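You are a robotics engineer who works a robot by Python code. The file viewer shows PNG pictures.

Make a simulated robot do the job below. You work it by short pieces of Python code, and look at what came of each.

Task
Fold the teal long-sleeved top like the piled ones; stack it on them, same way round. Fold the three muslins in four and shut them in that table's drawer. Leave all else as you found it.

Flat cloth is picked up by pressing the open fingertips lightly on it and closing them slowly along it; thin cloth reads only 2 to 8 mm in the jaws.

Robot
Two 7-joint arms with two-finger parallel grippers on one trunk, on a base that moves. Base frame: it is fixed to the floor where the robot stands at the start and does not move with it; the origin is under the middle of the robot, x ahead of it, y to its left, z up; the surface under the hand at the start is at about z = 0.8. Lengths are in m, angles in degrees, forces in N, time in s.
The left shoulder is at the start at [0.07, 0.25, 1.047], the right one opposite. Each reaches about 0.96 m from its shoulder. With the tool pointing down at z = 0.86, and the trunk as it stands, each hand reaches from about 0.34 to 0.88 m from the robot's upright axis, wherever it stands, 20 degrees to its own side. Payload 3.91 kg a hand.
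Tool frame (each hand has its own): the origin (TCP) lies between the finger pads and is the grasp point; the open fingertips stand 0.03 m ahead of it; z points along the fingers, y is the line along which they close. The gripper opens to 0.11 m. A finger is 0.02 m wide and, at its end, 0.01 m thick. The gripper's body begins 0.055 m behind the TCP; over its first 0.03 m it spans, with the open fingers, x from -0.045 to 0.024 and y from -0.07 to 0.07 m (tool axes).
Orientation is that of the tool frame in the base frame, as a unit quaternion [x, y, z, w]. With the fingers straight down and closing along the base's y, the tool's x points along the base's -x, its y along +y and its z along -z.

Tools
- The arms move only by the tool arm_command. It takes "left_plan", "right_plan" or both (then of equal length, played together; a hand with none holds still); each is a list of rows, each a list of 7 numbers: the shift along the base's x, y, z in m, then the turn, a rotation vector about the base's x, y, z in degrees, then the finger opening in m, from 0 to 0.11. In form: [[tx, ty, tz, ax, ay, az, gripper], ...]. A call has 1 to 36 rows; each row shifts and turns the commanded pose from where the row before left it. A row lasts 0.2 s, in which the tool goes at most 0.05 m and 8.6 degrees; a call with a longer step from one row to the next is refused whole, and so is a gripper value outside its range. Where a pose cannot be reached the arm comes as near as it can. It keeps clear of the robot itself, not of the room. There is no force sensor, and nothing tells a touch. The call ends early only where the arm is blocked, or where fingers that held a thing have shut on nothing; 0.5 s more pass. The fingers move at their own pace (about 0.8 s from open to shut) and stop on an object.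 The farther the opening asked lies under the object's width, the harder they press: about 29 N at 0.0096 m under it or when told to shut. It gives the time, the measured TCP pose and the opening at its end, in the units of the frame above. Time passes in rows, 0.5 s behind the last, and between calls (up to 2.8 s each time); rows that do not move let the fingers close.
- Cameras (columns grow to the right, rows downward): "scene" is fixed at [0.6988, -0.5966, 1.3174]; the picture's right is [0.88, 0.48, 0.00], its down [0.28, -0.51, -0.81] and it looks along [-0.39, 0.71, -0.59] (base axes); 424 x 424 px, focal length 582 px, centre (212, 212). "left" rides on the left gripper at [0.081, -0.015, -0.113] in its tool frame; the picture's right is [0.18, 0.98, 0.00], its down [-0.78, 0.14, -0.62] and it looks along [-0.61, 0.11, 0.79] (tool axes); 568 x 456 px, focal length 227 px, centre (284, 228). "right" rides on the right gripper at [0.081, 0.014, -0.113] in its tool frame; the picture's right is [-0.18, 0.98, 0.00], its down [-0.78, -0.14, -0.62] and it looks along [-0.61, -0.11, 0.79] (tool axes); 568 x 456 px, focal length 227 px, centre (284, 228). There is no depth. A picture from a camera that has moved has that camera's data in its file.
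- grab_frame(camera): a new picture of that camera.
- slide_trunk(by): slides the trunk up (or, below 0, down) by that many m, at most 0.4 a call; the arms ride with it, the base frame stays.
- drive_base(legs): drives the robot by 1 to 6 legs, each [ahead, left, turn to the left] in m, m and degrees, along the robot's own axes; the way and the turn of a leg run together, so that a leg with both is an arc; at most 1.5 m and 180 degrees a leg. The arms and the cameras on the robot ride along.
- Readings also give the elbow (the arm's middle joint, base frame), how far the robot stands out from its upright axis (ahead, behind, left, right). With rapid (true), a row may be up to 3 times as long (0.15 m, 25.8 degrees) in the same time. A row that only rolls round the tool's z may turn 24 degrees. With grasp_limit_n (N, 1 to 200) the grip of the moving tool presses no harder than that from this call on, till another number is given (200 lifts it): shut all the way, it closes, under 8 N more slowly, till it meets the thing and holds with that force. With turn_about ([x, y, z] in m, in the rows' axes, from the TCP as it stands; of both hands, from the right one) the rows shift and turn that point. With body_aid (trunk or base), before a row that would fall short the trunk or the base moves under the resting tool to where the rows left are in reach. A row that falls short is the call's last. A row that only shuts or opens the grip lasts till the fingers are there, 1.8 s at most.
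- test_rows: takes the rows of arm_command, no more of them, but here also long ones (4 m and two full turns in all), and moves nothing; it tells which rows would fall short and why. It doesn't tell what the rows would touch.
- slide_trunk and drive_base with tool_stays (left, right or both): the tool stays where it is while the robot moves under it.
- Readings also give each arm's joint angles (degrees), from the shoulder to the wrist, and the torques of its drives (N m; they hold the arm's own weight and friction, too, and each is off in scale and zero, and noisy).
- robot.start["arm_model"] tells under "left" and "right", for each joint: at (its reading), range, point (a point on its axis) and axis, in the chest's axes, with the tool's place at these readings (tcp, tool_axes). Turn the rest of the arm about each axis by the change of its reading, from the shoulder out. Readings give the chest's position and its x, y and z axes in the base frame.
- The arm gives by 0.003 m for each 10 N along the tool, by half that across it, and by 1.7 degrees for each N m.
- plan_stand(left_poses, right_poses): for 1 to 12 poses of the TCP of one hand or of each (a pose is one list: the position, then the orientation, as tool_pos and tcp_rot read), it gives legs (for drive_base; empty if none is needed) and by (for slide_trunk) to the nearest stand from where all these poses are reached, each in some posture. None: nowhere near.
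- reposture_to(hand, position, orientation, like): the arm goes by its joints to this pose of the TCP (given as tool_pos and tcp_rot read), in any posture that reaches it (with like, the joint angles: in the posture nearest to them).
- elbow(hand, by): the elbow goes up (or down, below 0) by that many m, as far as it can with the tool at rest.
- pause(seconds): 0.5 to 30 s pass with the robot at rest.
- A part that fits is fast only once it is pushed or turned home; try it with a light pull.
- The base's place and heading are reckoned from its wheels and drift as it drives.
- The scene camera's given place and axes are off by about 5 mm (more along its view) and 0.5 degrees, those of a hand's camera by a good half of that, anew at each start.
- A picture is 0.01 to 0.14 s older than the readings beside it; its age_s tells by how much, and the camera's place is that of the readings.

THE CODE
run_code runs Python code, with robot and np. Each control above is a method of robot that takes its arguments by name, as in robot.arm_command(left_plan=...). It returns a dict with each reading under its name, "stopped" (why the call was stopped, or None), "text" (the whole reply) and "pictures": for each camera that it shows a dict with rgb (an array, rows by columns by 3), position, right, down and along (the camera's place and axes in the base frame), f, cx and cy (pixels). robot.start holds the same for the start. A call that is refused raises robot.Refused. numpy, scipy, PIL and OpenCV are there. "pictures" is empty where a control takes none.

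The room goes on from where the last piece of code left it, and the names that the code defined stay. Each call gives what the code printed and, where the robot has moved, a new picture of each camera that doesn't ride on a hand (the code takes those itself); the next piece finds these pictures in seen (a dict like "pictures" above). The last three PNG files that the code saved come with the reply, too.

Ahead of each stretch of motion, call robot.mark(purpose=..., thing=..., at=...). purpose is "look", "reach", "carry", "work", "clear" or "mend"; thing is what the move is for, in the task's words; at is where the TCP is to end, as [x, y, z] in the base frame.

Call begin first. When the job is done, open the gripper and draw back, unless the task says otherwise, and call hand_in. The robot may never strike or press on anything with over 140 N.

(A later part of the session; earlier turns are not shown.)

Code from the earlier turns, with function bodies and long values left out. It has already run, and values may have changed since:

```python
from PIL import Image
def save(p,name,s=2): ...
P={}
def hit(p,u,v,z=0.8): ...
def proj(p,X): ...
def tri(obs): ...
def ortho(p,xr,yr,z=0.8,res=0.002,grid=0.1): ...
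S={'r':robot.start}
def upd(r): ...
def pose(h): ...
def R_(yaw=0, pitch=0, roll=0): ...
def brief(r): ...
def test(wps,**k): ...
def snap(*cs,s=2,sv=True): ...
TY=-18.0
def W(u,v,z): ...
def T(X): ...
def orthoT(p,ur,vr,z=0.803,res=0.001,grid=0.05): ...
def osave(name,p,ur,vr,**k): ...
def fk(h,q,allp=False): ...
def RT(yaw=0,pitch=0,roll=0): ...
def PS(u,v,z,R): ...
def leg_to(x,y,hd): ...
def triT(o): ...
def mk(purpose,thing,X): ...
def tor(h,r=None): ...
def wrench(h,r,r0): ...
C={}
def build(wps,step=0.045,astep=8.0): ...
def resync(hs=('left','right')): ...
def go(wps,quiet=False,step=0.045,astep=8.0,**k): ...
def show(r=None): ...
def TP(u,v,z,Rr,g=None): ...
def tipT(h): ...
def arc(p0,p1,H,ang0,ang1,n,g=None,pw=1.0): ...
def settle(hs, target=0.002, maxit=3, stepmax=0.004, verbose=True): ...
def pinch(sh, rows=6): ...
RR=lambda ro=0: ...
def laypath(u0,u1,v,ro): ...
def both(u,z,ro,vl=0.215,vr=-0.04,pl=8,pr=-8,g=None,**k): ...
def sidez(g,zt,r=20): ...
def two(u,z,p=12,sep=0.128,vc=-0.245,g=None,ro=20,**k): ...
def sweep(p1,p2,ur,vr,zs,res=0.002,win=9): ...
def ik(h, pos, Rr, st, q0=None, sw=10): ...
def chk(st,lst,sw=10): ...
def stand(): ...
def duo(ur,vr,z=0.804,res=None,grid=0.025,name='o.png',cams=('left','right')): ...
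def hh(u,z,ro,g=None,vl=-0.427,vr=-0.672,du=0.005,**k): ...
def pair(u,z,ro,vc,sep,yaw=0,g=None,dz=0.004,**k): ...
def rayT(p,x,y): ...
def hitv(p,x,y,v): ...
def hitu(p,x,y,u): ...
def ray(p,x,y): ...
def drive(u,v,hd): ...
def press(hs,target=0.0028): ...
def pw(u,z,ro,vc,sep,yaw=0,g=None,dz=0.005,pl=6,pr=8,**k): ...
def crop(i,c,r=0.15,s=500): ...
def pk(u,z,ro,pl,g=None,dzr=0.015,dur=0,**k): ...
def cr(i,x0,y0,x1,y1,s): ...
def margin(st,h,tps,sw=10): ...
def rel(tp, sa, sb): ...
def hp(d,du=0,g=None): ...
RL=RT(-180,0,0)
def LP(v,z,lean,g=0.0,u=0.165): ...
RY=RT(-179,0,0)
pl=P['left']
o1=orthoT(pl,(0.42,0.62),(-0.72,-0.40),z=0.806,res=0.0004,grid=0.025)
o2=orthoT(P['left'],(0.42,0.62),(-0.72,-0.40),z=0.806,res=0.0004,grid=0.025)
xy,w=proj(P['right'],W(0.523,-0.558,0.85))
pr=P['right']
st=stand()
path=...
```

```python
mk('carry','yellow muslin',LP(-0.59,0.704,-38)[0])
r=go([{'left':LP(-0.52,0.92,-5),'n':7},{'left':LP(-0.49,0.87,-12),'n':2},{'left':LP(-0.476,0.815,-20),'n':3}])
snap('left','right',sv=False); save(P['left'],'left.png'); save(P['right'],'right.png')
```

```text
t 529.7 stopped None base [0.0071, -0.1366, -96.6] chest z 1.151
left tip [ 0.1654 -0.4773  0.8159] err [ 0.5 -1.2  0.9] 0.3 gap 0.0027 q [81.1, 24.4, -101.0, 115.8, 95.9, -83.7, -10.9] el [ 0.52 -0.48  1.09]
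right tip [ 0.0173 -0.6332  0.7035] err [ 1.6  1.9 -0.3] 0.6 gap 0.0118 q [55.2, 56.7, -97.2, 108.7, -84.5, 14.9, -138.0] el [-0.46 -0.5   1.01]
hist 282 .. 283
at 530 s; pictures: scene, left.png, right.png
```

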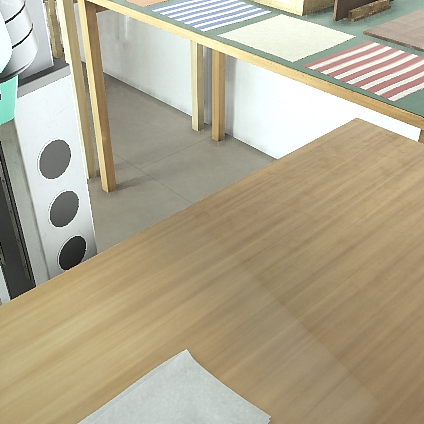

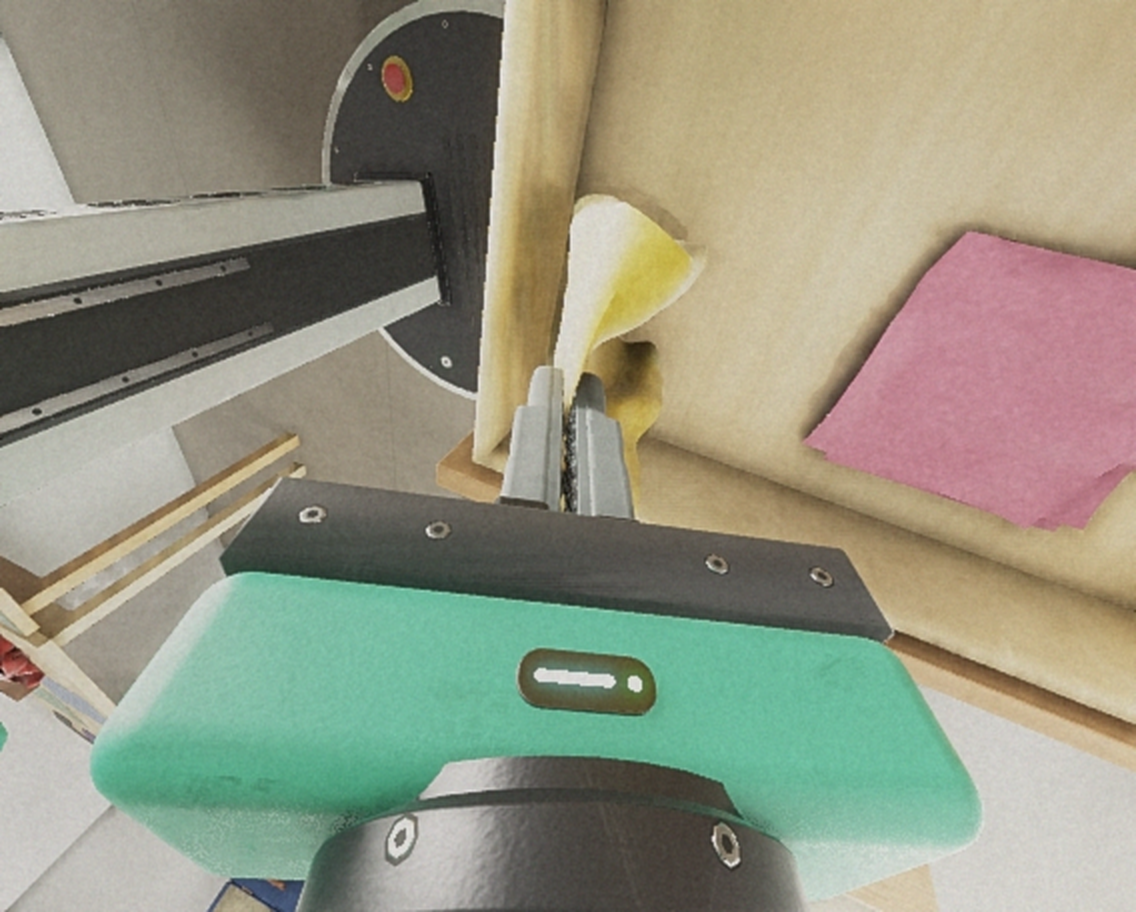

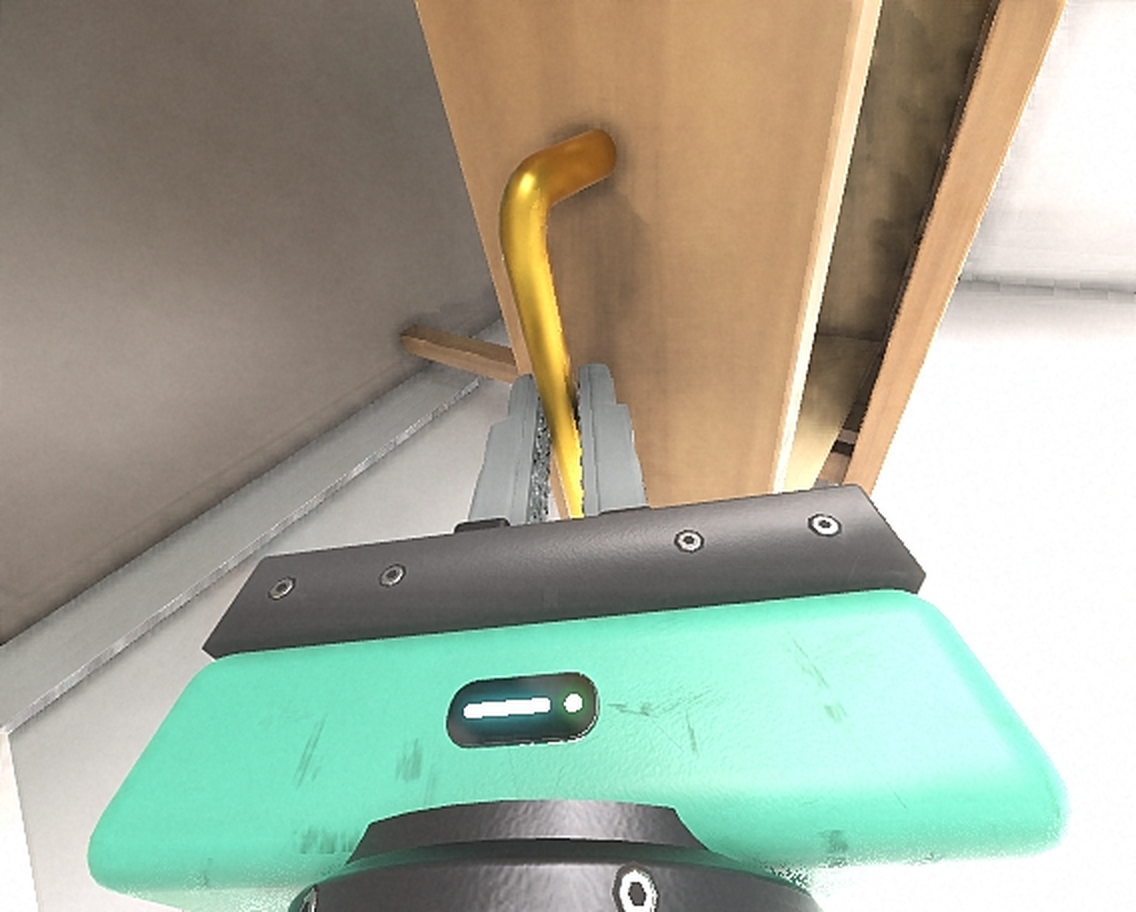

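```python
pl=P['left']
for nm,(x,y) in dict(lowfar=(703,255),upfar=(595,196),notch=(592,348),lowmid=(655,345),lownear=(660,410)).items(): print(nm,[np.round(T(hit(pl,x/2,y/2,z)),3) for z in (0.675,0.69,0.72)])
Image.fromarray(pl['rgb'][80:270,240:380]).resize((840,1140),Image.BICUBIC).save('z.png')
```

```text
lowfar [array([ 0.193, -0.499,  0.675]), array([ 0.196, -0.5  ,  0.69 ]), array([ 0.201, -0.501,  0.72 ])]
upfar [array([ 0.207, -0.432,  0.675]), array([ 0.209, -0.436,  0.69 ]), array([ 0.213, -0.445,  0.72 ])]
notch [array([ 0.12 , -0.45 ,  0.675]), array([ 0.127, -0.453,  0.69 ]), array([ 0.14 , -0.459,  0.72 ])]
lowmid [array([ 0.135, -0.489,  0.675]), array([ 0.141, -0.49 ,  0.69 ]), array([ 0.153, -0.493,  0.72 ])]
lownear [array([ 0.092, -0.506,  0.675]), array([ 0.101, -0.506,  0.69 ]), array([ 0.117, -0.507,  0.72 ])]
at 530 s; pictures: z.png
```

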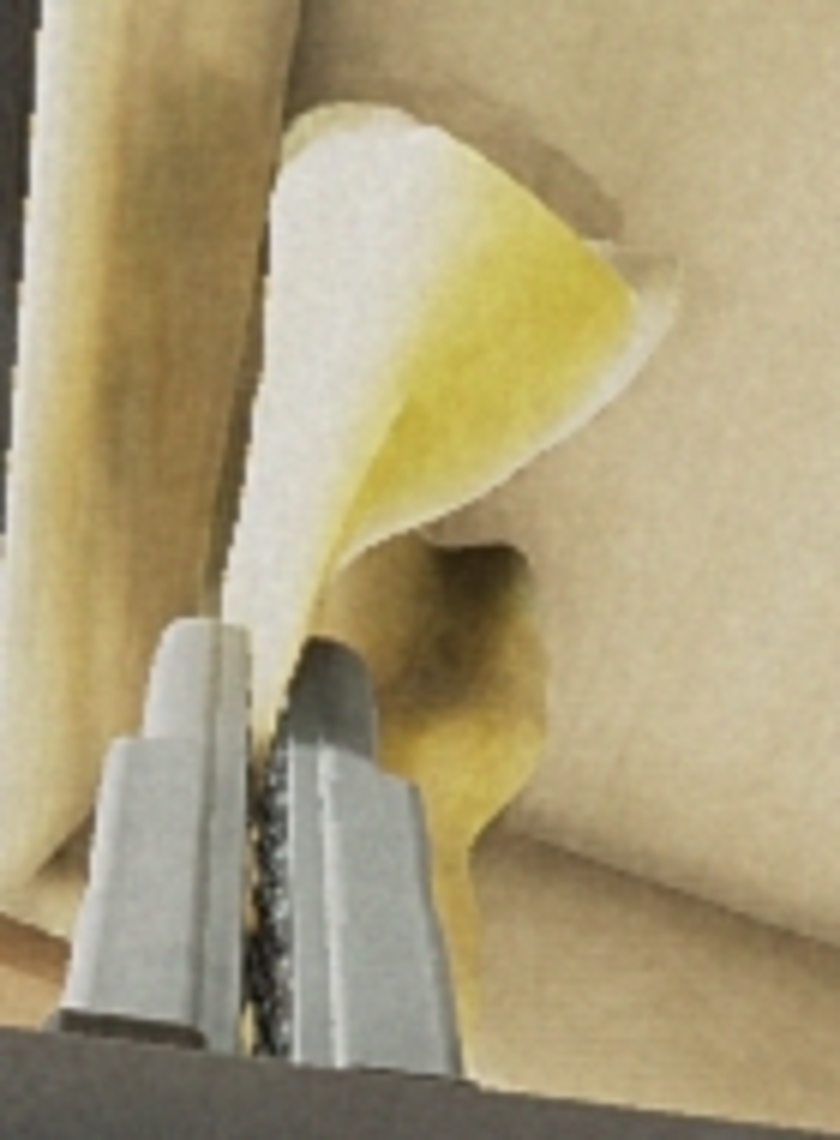

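```python
r=go([{'left':LP(-0.453,0.811,-22,u=0.168),'n':2},{'left':LP(-0.455,0.792,-26,u=0.168),'n':2},{'left':LP(-0.497,0.762,-32,u=0.168),'n':3},{'left':LP(-0.542,0.733,-38,u=0.168),'n':3},{'left':LP(-0.585,0.711,-42,u=0.168),'n':3}])
snap('left')
pl=P['left']
Image.fromarray(orthoT(pl,(0.04,0.30),(-0.76,-0.40),z=0.678,res=0.0004,grid=0.025)).save('o.png')
```

```text
t 534.8 stopped None base [0.0071, -0.1366, -96.6] chest z 1.1509
left tip [ 0.168  -0.5861  0.7118] err [ 0.1 -1.2  0.8] 0.2 gap 0.0027 q [70.1, 9.8, -101.7, 68.7, 108.3, -97.0, -42.1] el [ 0.43 -0.5   1.01]
right tip [ 0.0172 -0.6332  0.7035] err [ 1.5  1.9 -0.3] 0.6 gap 0.0118 q [55.2, 56.7, -97.3, 108.8, -84.8, 14.8, -137.7] el [-0.46 -0.5   1.01]
hist 284 .. 284
at 535 s; pictures: scene, left.png, o.png
```

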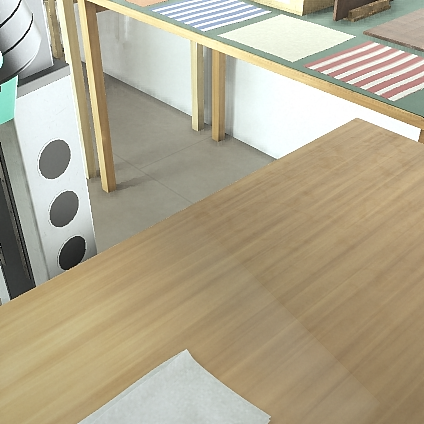

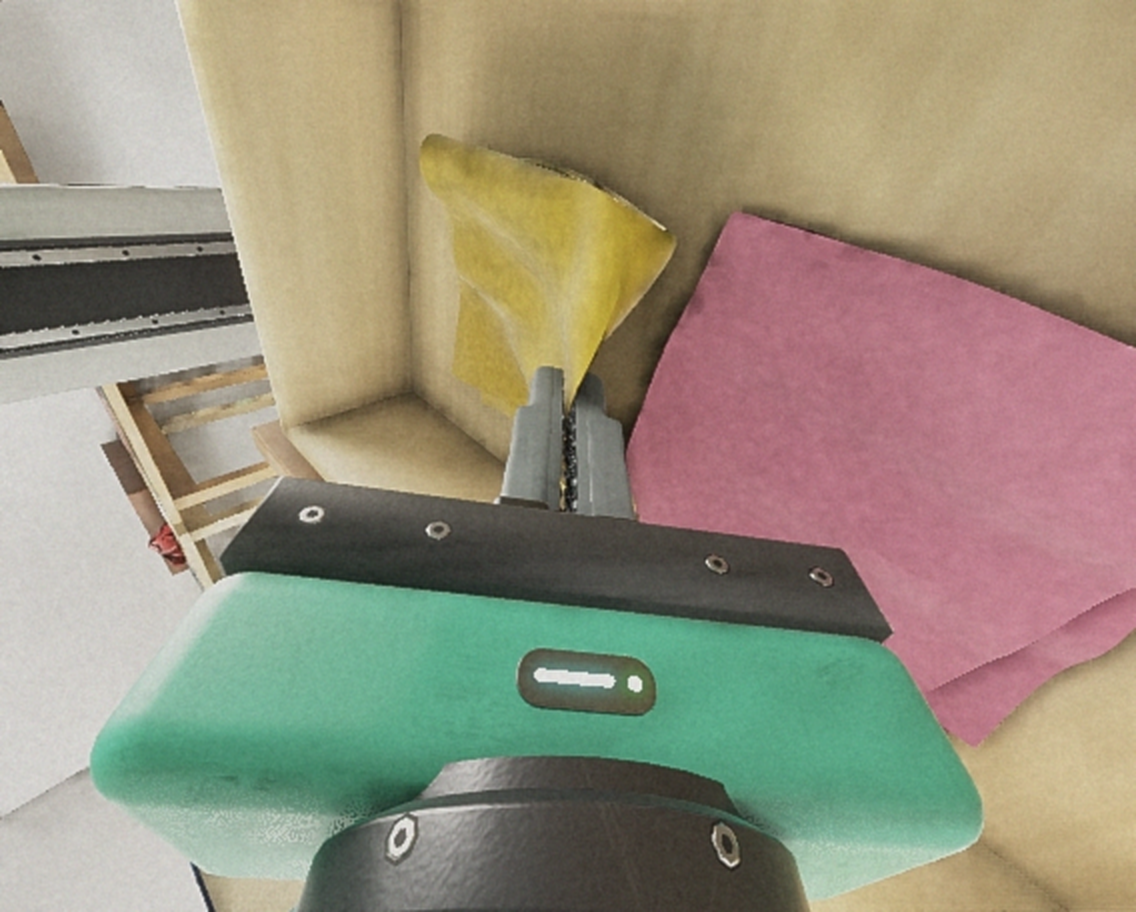

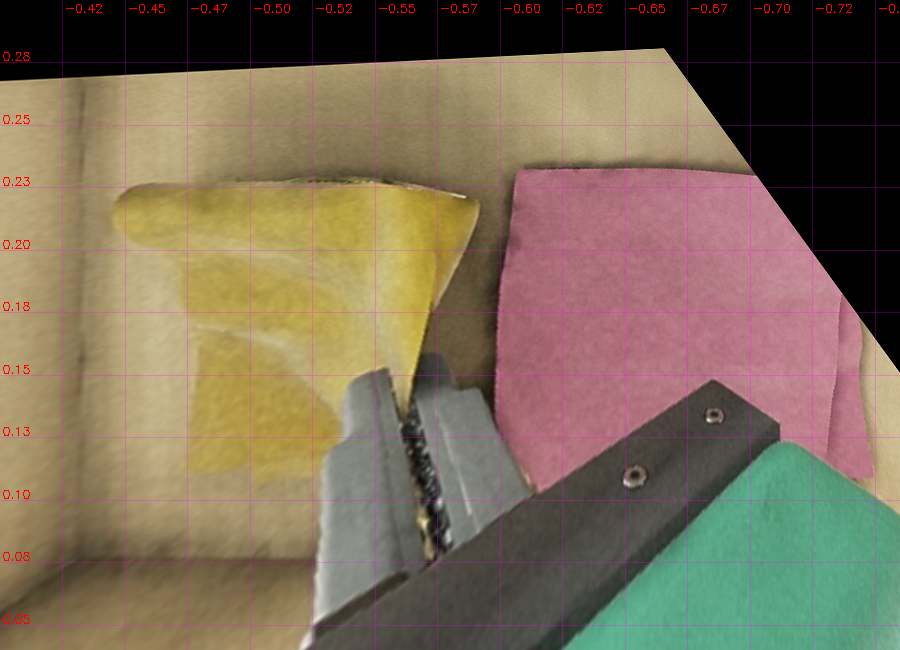

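```python
mk('clear','yellow muslin',LP(-0.56,0.87,0)[0])
r=go([{'left':LP(-0.587,0.704,-42,u=0.168),'n':1},{'left':LP(-0.591,0.704,-42,0.022,u=0.168),'n':2},{'left':LP(-0.626,0.708,-42,0.022,u=0.168),'n':3},{'left':LP(-0.632,0.76,-32,0.03,u=0.168),'n':2},{'left':LP(-0.58,0.87,-6,0.06,u=0.185),'n':4}])
snap('left')
pl=P['left']
Image.fromarray(orthoT(pl,(0.04,0.30),(-0.78,-0.40),z=0.68,res=0.0004,grid=0.025)).save('o.png')
```

```text
t 537.7 stopped None base [0.0071, -0.1366, -96.6] chest z 1.1507
left tip [ 0.1846 -0.5811  0.8711] err [-0.2 -1.1  1.1] 0.4 gap 0.0597 q [89.1, 25.7, -98.1, 110.6, 91.8, -83.7, -17.0] el [ 0.53 -0.48  1.14]
right tip [ 0.0172 -0.6332  0.7035] err [ 1.5  1.9 -0.3] 0.6 gap 0.0118 q [55.2, 56.7, -97.2, 108.7, -84.5, 14.9, -138.0] el [-0.46 -0.5   1.01]
hist 285 .. 285
at 538 s; pictures: scene, left.png, o.png
```

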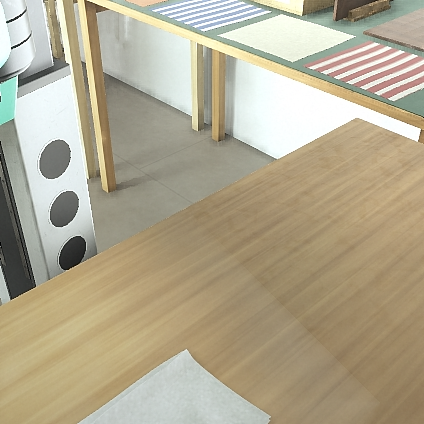

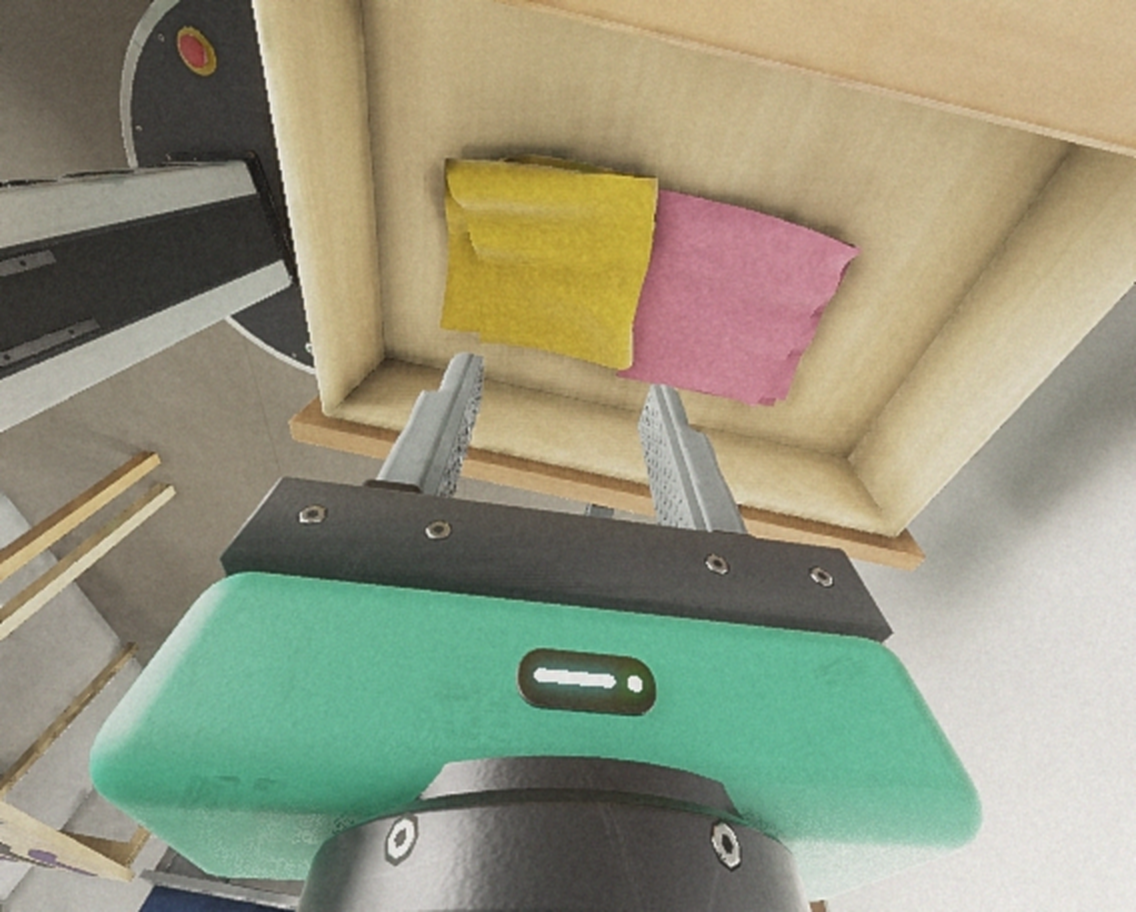

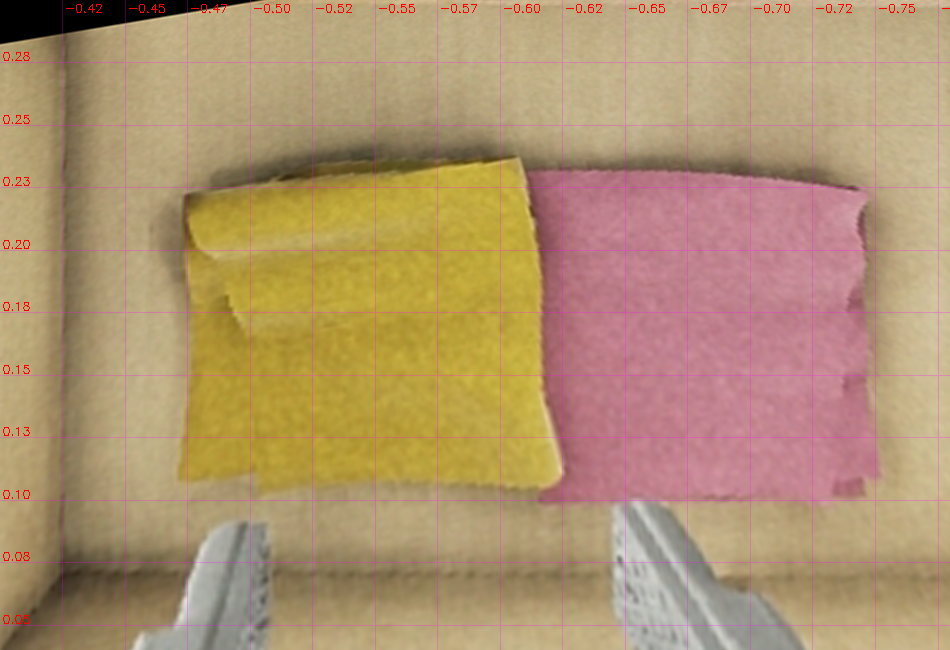

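```python
Image.fromarray(pl['rgb'][65:200,205:345]).resize((1120,1080),Image.BICUBIC).save('z.png')
st=stand()
hold=hp(0.016,-0.26)
for dz in (0,0.05,0.1,0.15):
  for du,dv,dh in [(0,0,0),(0,0.1,0),(0,0.18,0),(-0.08,0,0),(-0.08,0.08,0),(-0.05,0.05,10),(-0.1,0,15)]:
    s=(st[0]+du,st[1]+dv,st[2]+dh,st[3]+dz)
    mw=margin(s,'left',[TP(0.568,-0.22,0.802,RL),TP(0.568,-0.22,0.97,RL)])
    md=margin(s,'left',[LP(-0.77,0.9,10),LP(-0.785,0.82,22),LP(-0.64,0.72,42),LP(-0.6,0.72,42)])
    mr=margin(s,'right',[hold,hp(0.016,-0.1),hp(0.016,0)],sw=0)
    print(dz,du,dv,dh,'white',mw,'drawer',md,'right',mr)
```

```text
0 0 0 0 white (-6, 'J4', 0) drawer (25, 'J3', np.float64(-0.51)) right (22, 'J5', np.float64(-0.6))
0 0 0.1 0 white (6, 'J4', 0) drawer (25, 'J2', np.float64(-0.44)) right (14, 'J7', np.float64(-0.51))
0 0 0.18 0 white (0, 'J3', 0) drawer (-15, 'J2', np.float64(-0.36)) right (2, 'J7', np.float64(-0.43))
0 -0.08 0 0 white (12, 'J4', 0) drawer (23, 'J4', np.float64(-0.49)) right (22, 'J5', np.float64(-0.61))
0 -0.08 0.08 0 white (16, 'J4', 0) drawer (32, 'J3', np.float64(-0.43)) right (21, 'J2', np.float64(-0.53))
0 -0.05 0.05 10 white (13, 'J4', 0) drawer (22, 'J2', np.float64(-0.43)) right (21, 'J5', np.float64(-0.59))
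0 -0.1 0 15 white (19, 'J4', 0) drawer (26, 'J2', np.float64(-0.43)) right (8, 'J5', np.float64(-0.66))
0.05 0 0 0 white (-10, 'J4', 0) drawer (23, 'J3', np.float64(-0.52)) right (18, 'J5', np.float64(-0.59))
0.05 0 0.1 0 white (3, 'J3', 0) drawer (25, 'J2', np.float64(-0.44)) right (5, 'J7', np.float64(-0.49))
0.05 0 0.18 0 white (14, 'J4', 0) drawer (-21, 'J4', np.float64(-0.35)) right (0, 'J7', np.float64(-0.41))
0.05 -0.08 0 0 white (12, 'J4', 0) drawer (26, 'J3', np.float64(-0.49)) right (17, 'J2', np.float64(-0.59))
0.05 -0.08 0.08 0 white (14, 'J3', 0) drawer (31, 'J3', np.float64(-0.44)) right (18, 'J2', np.float64(-0.51))
0.05 -0.05 0.05 10 white (0, 'J3', 0) drawer (21, 'J2', np.float64(-0.43)) right (17, 'J5', np.float64(-0.58))
0.05 -0.1 0 15 white (0, 'J3', 0) drawer (25, 'J2', np.float64(-0.44)) right (2, 'J5', np.float64(-0.65))
0.1 0 0 0 white (0, 'J4', 0) drawer (21, 'J3', np.float64(-0.52)) right (10, 'J7', np.float64(-0.58))
0.1 0 0.1 0 white (0, 'J3', 0) drawer (23, 'J2', np.float64(-0.44)) right (0, 'J7', np.float64(-0.48))
0.1 0 0.18 0 white (15, 'J4', 0) drawer (-34, 'J4', np.float64(-0.35)) right (0, 'J7', np.float64(-0.41))
0.1 -0.08 0 0 white (8, 'J3', 0) drawer (25, 'J3', np.float64(-0.49)) right (12, 'J2', np.float64(-0.57))
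0.1 -0.08 0.08 0 white (0, 'J3', 0) drawer (30, 'J3', np.float64(-0.44)) right (5, 'J7', np.float64(-0.5))
0.1 -0.05 0.05 10 white (14, 'J4', 0) drawer (20, 'J2', np.float64(-0.43)) right (12, 'J2', np.float64(-0.57))
0.1 -0.1 0 15 white (20, 'J4', 0) drawer (24, 'J2', np.float64(-0.44)) right (0, 'J5', np.float64(-0.63))
0.15 0 0 0 white (0, 'J3', 0) drawer (19, 'J3', np.float64(-0.52)) right (0, 'J7', np.float64(-0.56))
0.15 0 0.1 0 white (9, 'J4', 0) drawer (21, 'J2', np.float64(-0.43)) right (0, 'J7', np.float64(-0.46))
0.15 0 0.18 0 white (17, 'J4', 0) drawer (-61, 'J4', np.float64(-0.35)) right (-7, 'J4', np.float64(-0.38))
0.15 -0.08 0 0 white (0, 'J3', 0) drawer (25, 'J3', np.float64(-0.49)) right (6, 'J7', np.float64(-0.56))
0.15 -0.08 0.08 0 white (0, 'J3', 0) drawer (30, 'J3', np.float64(-0.44)) right (0, 'J7', np.float64(-0.49))
0.15 -0.05 0.05 10 white (16, 'J4', 0) drawer (18, 'J2', np.float64(-0.43)) right (0, 'J7', np.float64(-0.55))
0.15 -0.1 0 15 white (22, 'J4', 0) drawer (23, 'J2', np.float64(-0.44)) right (0, 'J7', np.float64(-0.61))
at 538 s; pictures: z.png
```

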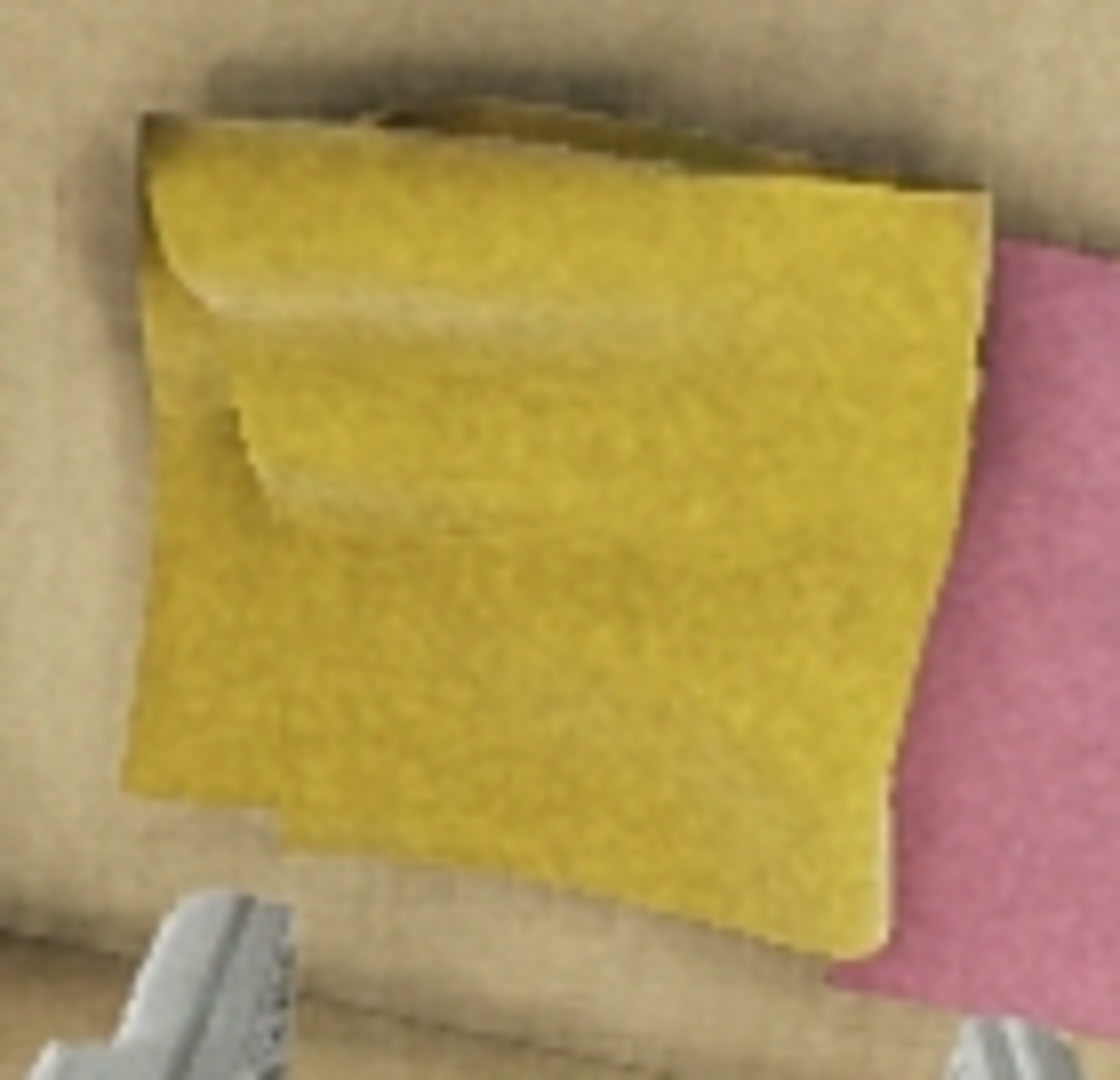

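```python
res=[]
for du in (-0.08,-0.11,-0.14):
  for dv in (0.03,0.07,0.1):
    for dh in (0,6):
      s=(st[0]+du,st[1]+dv,st[2]+dh,st[3])
      mw=margin(s,'left',[TP(0.45,-0.45,0.92,RL),TP(0.568,-0.22,0.97,RL),TP(0.568,-0.22,0.802,RL)],sw=0)
      md=margin(s,'left',[LP(-0.77,0.9,10),LP(-0.785,0.82,22),LP(-0.64,0.72,42),LP(-0.6,0.72,42)],sw=0)
      mr=margin(s,'right',[hold,hp(0.016,-0.1),hp(0.016,0)],sw=0)
      print(du,dv,dh,'white',mw[:2],'drawer',md[:2],'right',mr[:2])
```

```text
-0.08 0.03 0 white (13, 'J4') drawer (27, 'J4') right (21, 'J2')
-0.08 0.03 6 white (15, 'J4') drawer (31, 'J4') right (22, 'J5')
-0.08 0.07 0 white (16, 'J4') drawer (33, 'J4') right (21, 'J2')
-0.08 0.07 6 white (8, 'J3') drawer (29, 'J2') right (20, 'J2')
-0.08 0.1 0 white (16, 'J3') drawer (34, 'J2') right (22, 'J2')
-0.08 0.1 6 white (0, 'J3') drawer (24, 'J2') right (21, 'J2')
-0.11 0.03 0 white (18, 'J4') drawer (26, 'J4') right (20, 'J2')
-0.11 0.03 6 white (18, 'J3') drawer (30, 'J4') right (21, 'J5')
-0.11 0.07 0 white (20, 'J4') drawer (32, 'J4') right (21, 'J2')
-0.11 0.07 6 white (9, 'J3') drawer (32, 'J2') right (20, 'J2')
-0.11 0.1 0 white (18, 'J3') drawer (36, 'J6') right (22, 'J2')
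-0.11 0.1 6 white (0, 'J3') drawer (26, 'J2') right (21, 'J2')
-0.14 0.03 0 white (23, 'J6') drawer (26, 'J4') right (20, 'J2')
-0.14 0.03 6 white (18, 'J3') drawer (30, 'J4') right (21, 'J2')
-0.14 0.07 0 white (23, 'J6') drawer (32, 'J4') right (21, 'J2')
-0.14 0.07 6 white (10, 'J3') drawer (34, 'J2') right (20, 'J2')
-0.14 0.1 0 white (18, 'J3') drawer (36, 'J6') right (20, 'J2')
-0.14 0.1 6 white (0, 'J3') drawer (29, 'J2') right (21, 'J2')
at 538 s; pictures: none, as the robot has not moved
```

```python
tg=(st[0]-0.11,st[1]+0.065,st[2])
X=W(tg[0],tg[1],0); leg=leg_to(X[0],X[1],TY+tg[2]); print(leg)
mk('reach','white muslin',TP(0.568,-0.22,0.803,RL)[0])
r0=S['r']
r=upd(robot.drive_base(legs=[leg],tool_stays='right')); print(r['stopped'],np.round(stand(),3)); resync(['left']); show()
print(wrench('right',r,r0))
snap('right',sv=True)
w=[{'left':TP(0.33,-0.47,0.91,RL,0.065),'n':6},{'left':TP(0.50,-0.33,0.90,RL,0.065),'n':5},{'left':TP(0.562,-0.225,0.885,RL,0.065),'n':3}]
test(w)
```

```text
[-0.08545993379211583, -0.09498210208374619, 0.0]
None [-6.40e-02 -6.20e-02 -7.83e+01  1.15e+00]
t 540.7 stopped None base [-0.0805, -0.0394, -96.3] chest z 1.1497
left tip [ 0.0765 -0.5155  0.8705] err [0. 0. 0.] 0.0 gap 0.0597 q [89.1, 25.5, -98.1, 110.3, 92.1, -84.1, -17.1] el [ 0.42 -0.41  1.14]
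right tip [ 0.0187 -0.6327  0.7041] err [3.1 2.3 0.4] 0.8 gap 0.0118 q [60.2, 40.0, -96.5, 95.3, -88.3, 18.0, -127.6] el [-0.47 -0.5   0.99]
[ 4.7  4.5 -0. ]
hist 286 .. 286
14 rows: every row is in reach
at 541 s; pictures: scene, right.png
```

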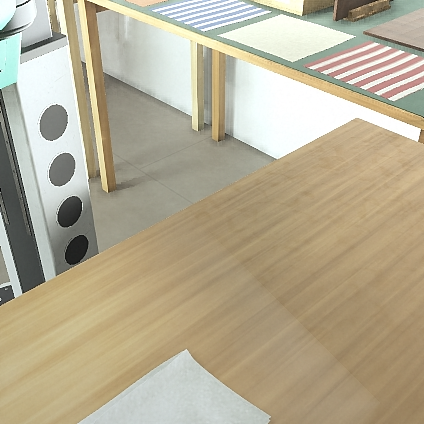

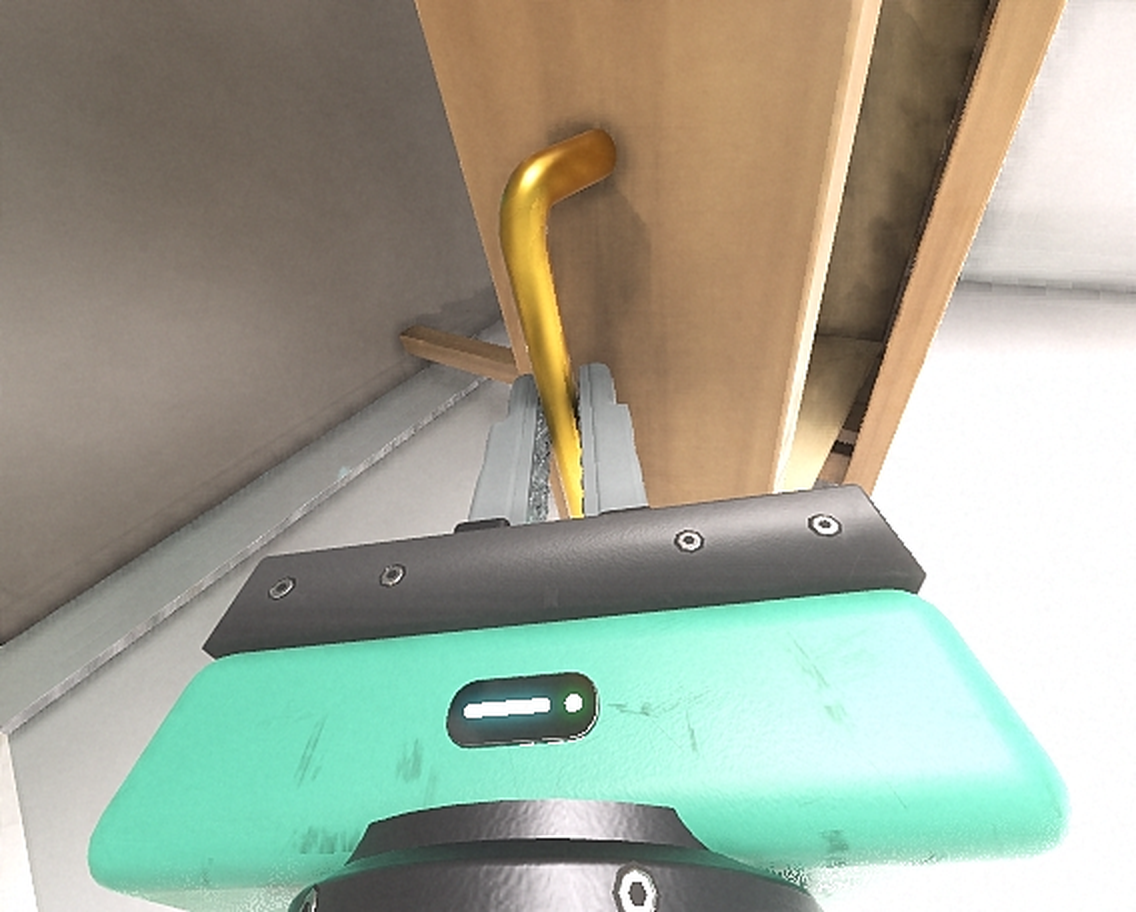

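```python
r=go(w)
snap('left')
pl=P['left']
Image.fromarray(orthoT(pl,(0.45,0.69),(-0.42,-0.03),z=0.806,res=0.0004,grid=0.025)).save('o.png')
```

```text
t 544.7 stopped None base [-0.0804, -0.0396, -96.3] chest z 1.1503
left tip [ 0.5619 -0.2249  0.8847] err [-0.1  0.  -0.3] 0.2 gap 0.0657 q [93.5, 115.7, -99.8, 124.7, 85.0, -85.3, -92.3] el [0.53 0.15 1.14]
right tip [ 0.0188 -0.6327  0.7042] err [3.2 2.3 0.5] 0.7 gap 0.0118 q [60.0, 40.0, -96.4, 95.1, -87.9, 18.2, -128.1] el [-0.47 -0.5   0.99]
hist 287 .. 287
at 545 s; pictures: scene, left.png, o.png
```

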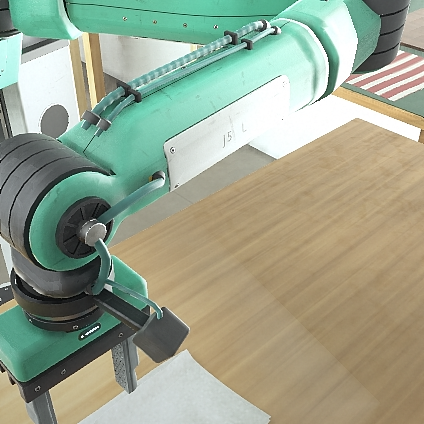

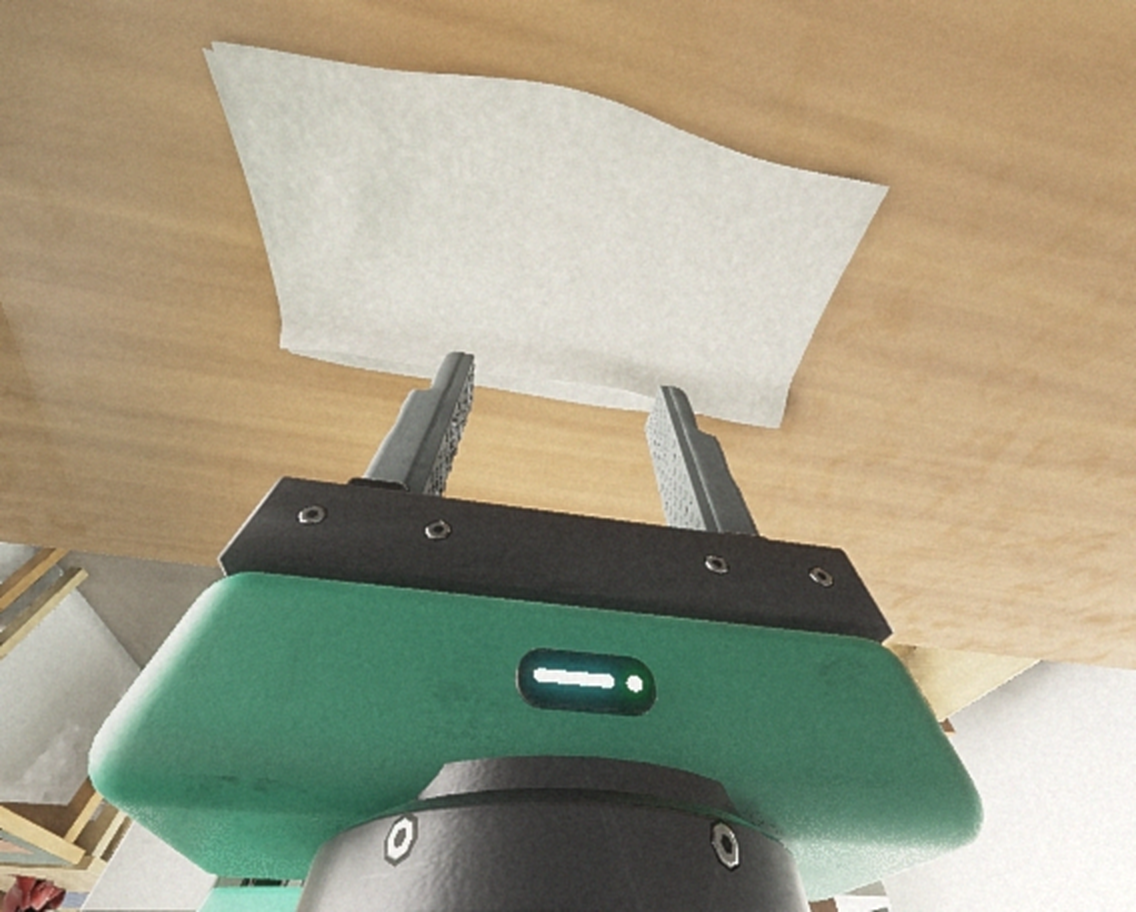

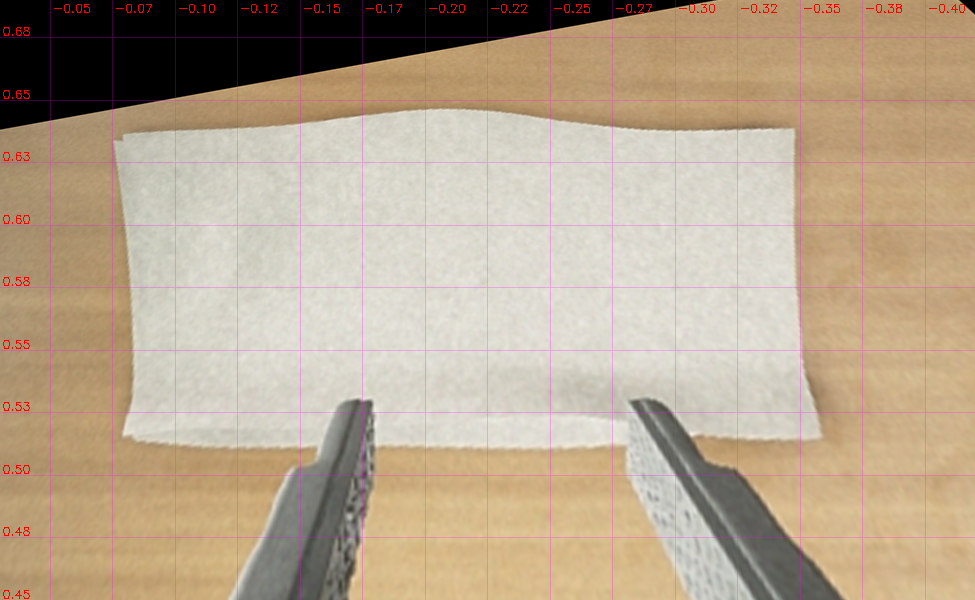

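```python
RW=RT(-179,0,0)
r=go([{'left':TP(0.574,-0.2155,0.82,RW,0.065),'n':2},{'left':TP(0.574,-0.2155,0.7992,RW,0.065),'n':2}])
press(['left'])
e=pose('left')[0][2]-C['left'][0][2]; print(e)
if 0.0018<e<0.005:
    mk('work','white muslin',TP(0.574,-0.2155,0.975,RW)[0])
    r=pinch({'left':(0,0,0)},9)
snap('left')
```

```text
t 545.7 stopped None base [-0.0804, -0.0396, -96.3] chest z 1.1494
left tip [ 0.5737 -0.2152  0.8015] err [-0.2  0.3  2.3] 0.3 gap 0.0655 q [89.9, 113.8, -111.2, 120.2, 79.0, -71.6, -92.6] el [0.53 0.13 1.14]
right tip [ 0.0187 -0.6327  0.7042] err [3.2 2.3 0.5] 0.7 gap 0.0118 q [60.2, 40.0, -96.4, 95.2, -88.0, 18.2, -127.9] el [-0.47 -0.5   0.99]
0.0023000000000000798
t 549.7 stopped None base [-0.0804, -0.0396, -96.3] chest z 1.1491
left tip [ 0.5737 -0.216   0.8017] err [-0.3 -0.5  2.5] 0.1 gap 0.0027 q [89.7, 113.7, -111.1, 120.2, 79.1, -71.5, -92.3] el [0.53 0.13 1.14]
right tip [ 0.0189 -0.6327  0.7041] err [3.3 2.4 0.4] 0.7 gap 0.0118 q [60.2, 40.0, -96.4, 95.2, -88.0, 18.2, -127.8] el [-0.47 -0.5   0.99]
hist 288 .. 288
at 550 s; pictures: scene, left.png
```

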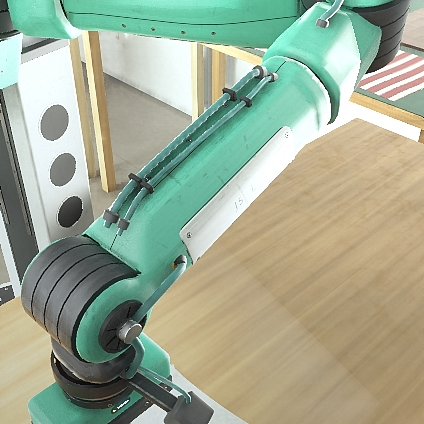

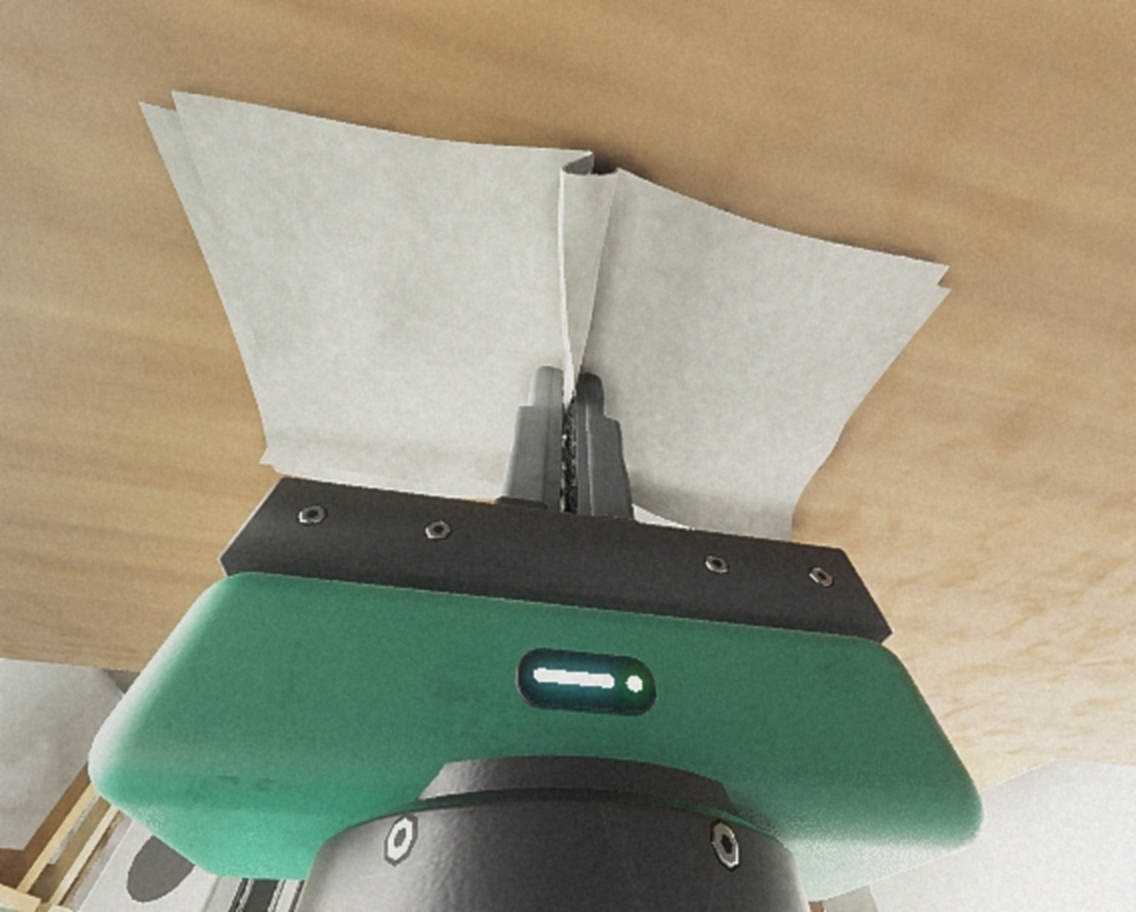

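```python
r=go([{'left':TP(0.574,-0.2155,0.975,RW,0.0),'n':8}],quiet=True)
snap('left','scene',sv=False); save(P['left'],'l0.png'); show()
Image.fromarray(P['scene']['rgb'][250:424,0:220]).resize((880,696),Image.BICUBIC).save('z.png')
w=[{'left':TP(0.50,-0.38,0.975,RL,0.0),'n':6},{'left':TP(0.32,-0.60,0.975,RL,0.0),'n':8},{'left':TP(0.18,-0.73,0.97,RL,0.0),'n':6}]
test(w)
```

```text
hist 289 .. 290
t 551.9 stopped None base [-0.0804, -0.0396, -96.3] chest z 1.1514
left tip [ 0.5741 -0.216   0.9751] err [ 0.3 -0.5  0.1] 0.3 gap 0.0027 q [96.2, 116.5, -86.2, 123.2, 93.1, -99.3, -93.5] el [0.52 0.15 1.14]
right tip [ 0.0189 -0.6328  0.7041] err [3.3 2.3 0.4] 0.7 gap 0.0118 q [59.9, 39.9, -96.4, 95.0, -87.8, 18.1, -128.3] el [-0.47 -0.5   0.99]
20 rows: every row is in reach
at 552 s; pictures: scene, l0.png, z.png
```

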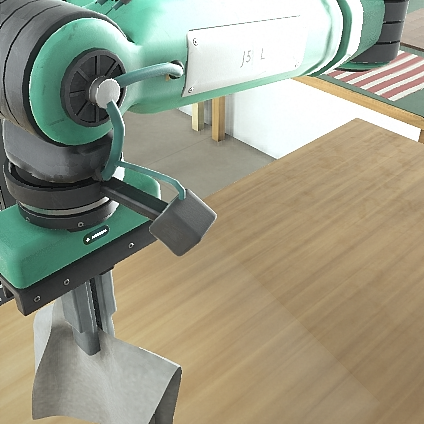

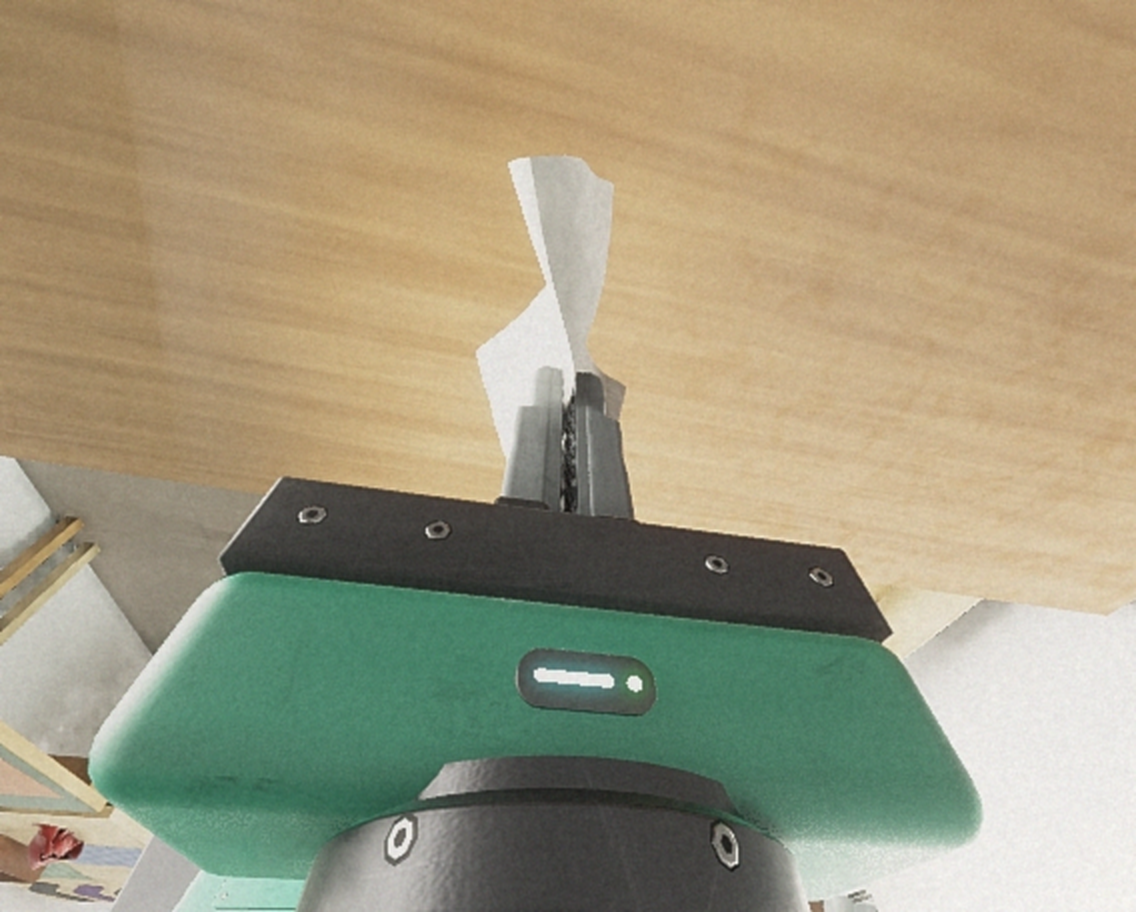

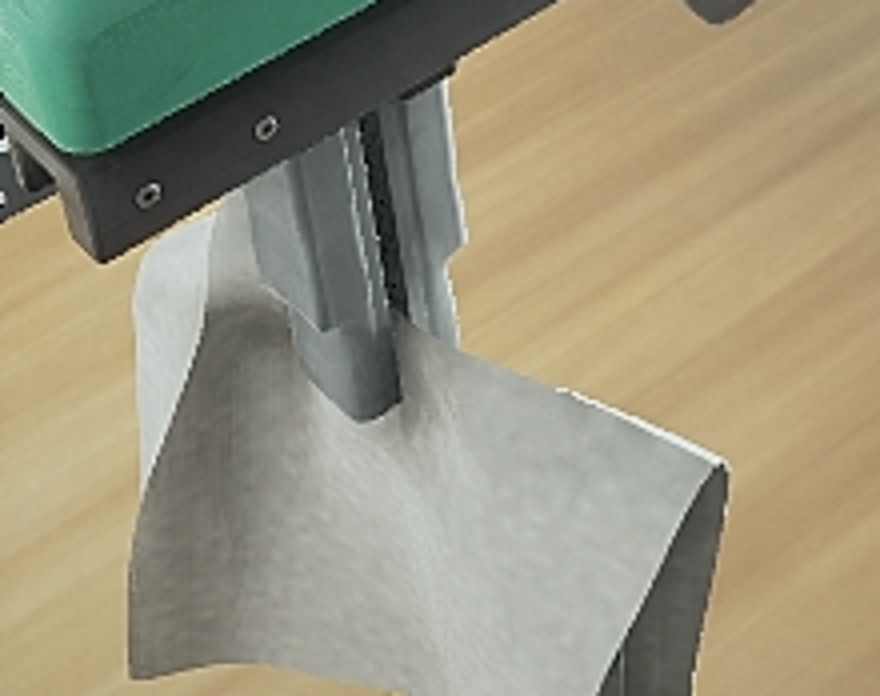

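```python
mk('carry','white muslin',LP(-0.645,0.72,42)[0])
r=go(w)
snap('left','right',sv=False); save(P['left'],'left.png')
pl=P['left']
Image.fromarray(P['right']['rgb'][130:370,440:568]).resize((640,1200),Image.BICUBIC).save('z.png')
Image.fromarray(orthoT(pl,(0.04,0.32),(-0.87,-0.40),z=0.672,res=0.0005,grid=0.025)).save('o.png')
```

```text
t 557.3 stopped None base [-0.0804, -0.0396, -96.3] chest z 1.1485
left tip [ 0.18   -0.7304  0.9699] err [ 0.1 -0.5 -0.1] 0.3 gap 0.0027 q [93.3, 21.5, -88.8, 72.3, 92.3, -93.1, -51.0] el [ 0.4  -0.43  1.17]
right tip [ 0.0191 -0.6326  0.7041] err [3.4 2.3 0.3] 0.9 gap 0.0118 q [60.3, 40.1, -96.6, 95.7, -88.7, 18.0, -127.1] el [-0.48 -0.5   0.99]
hist 291 .. 292
at 558 s; pictures: scene, left.png, z.png, o.png
```

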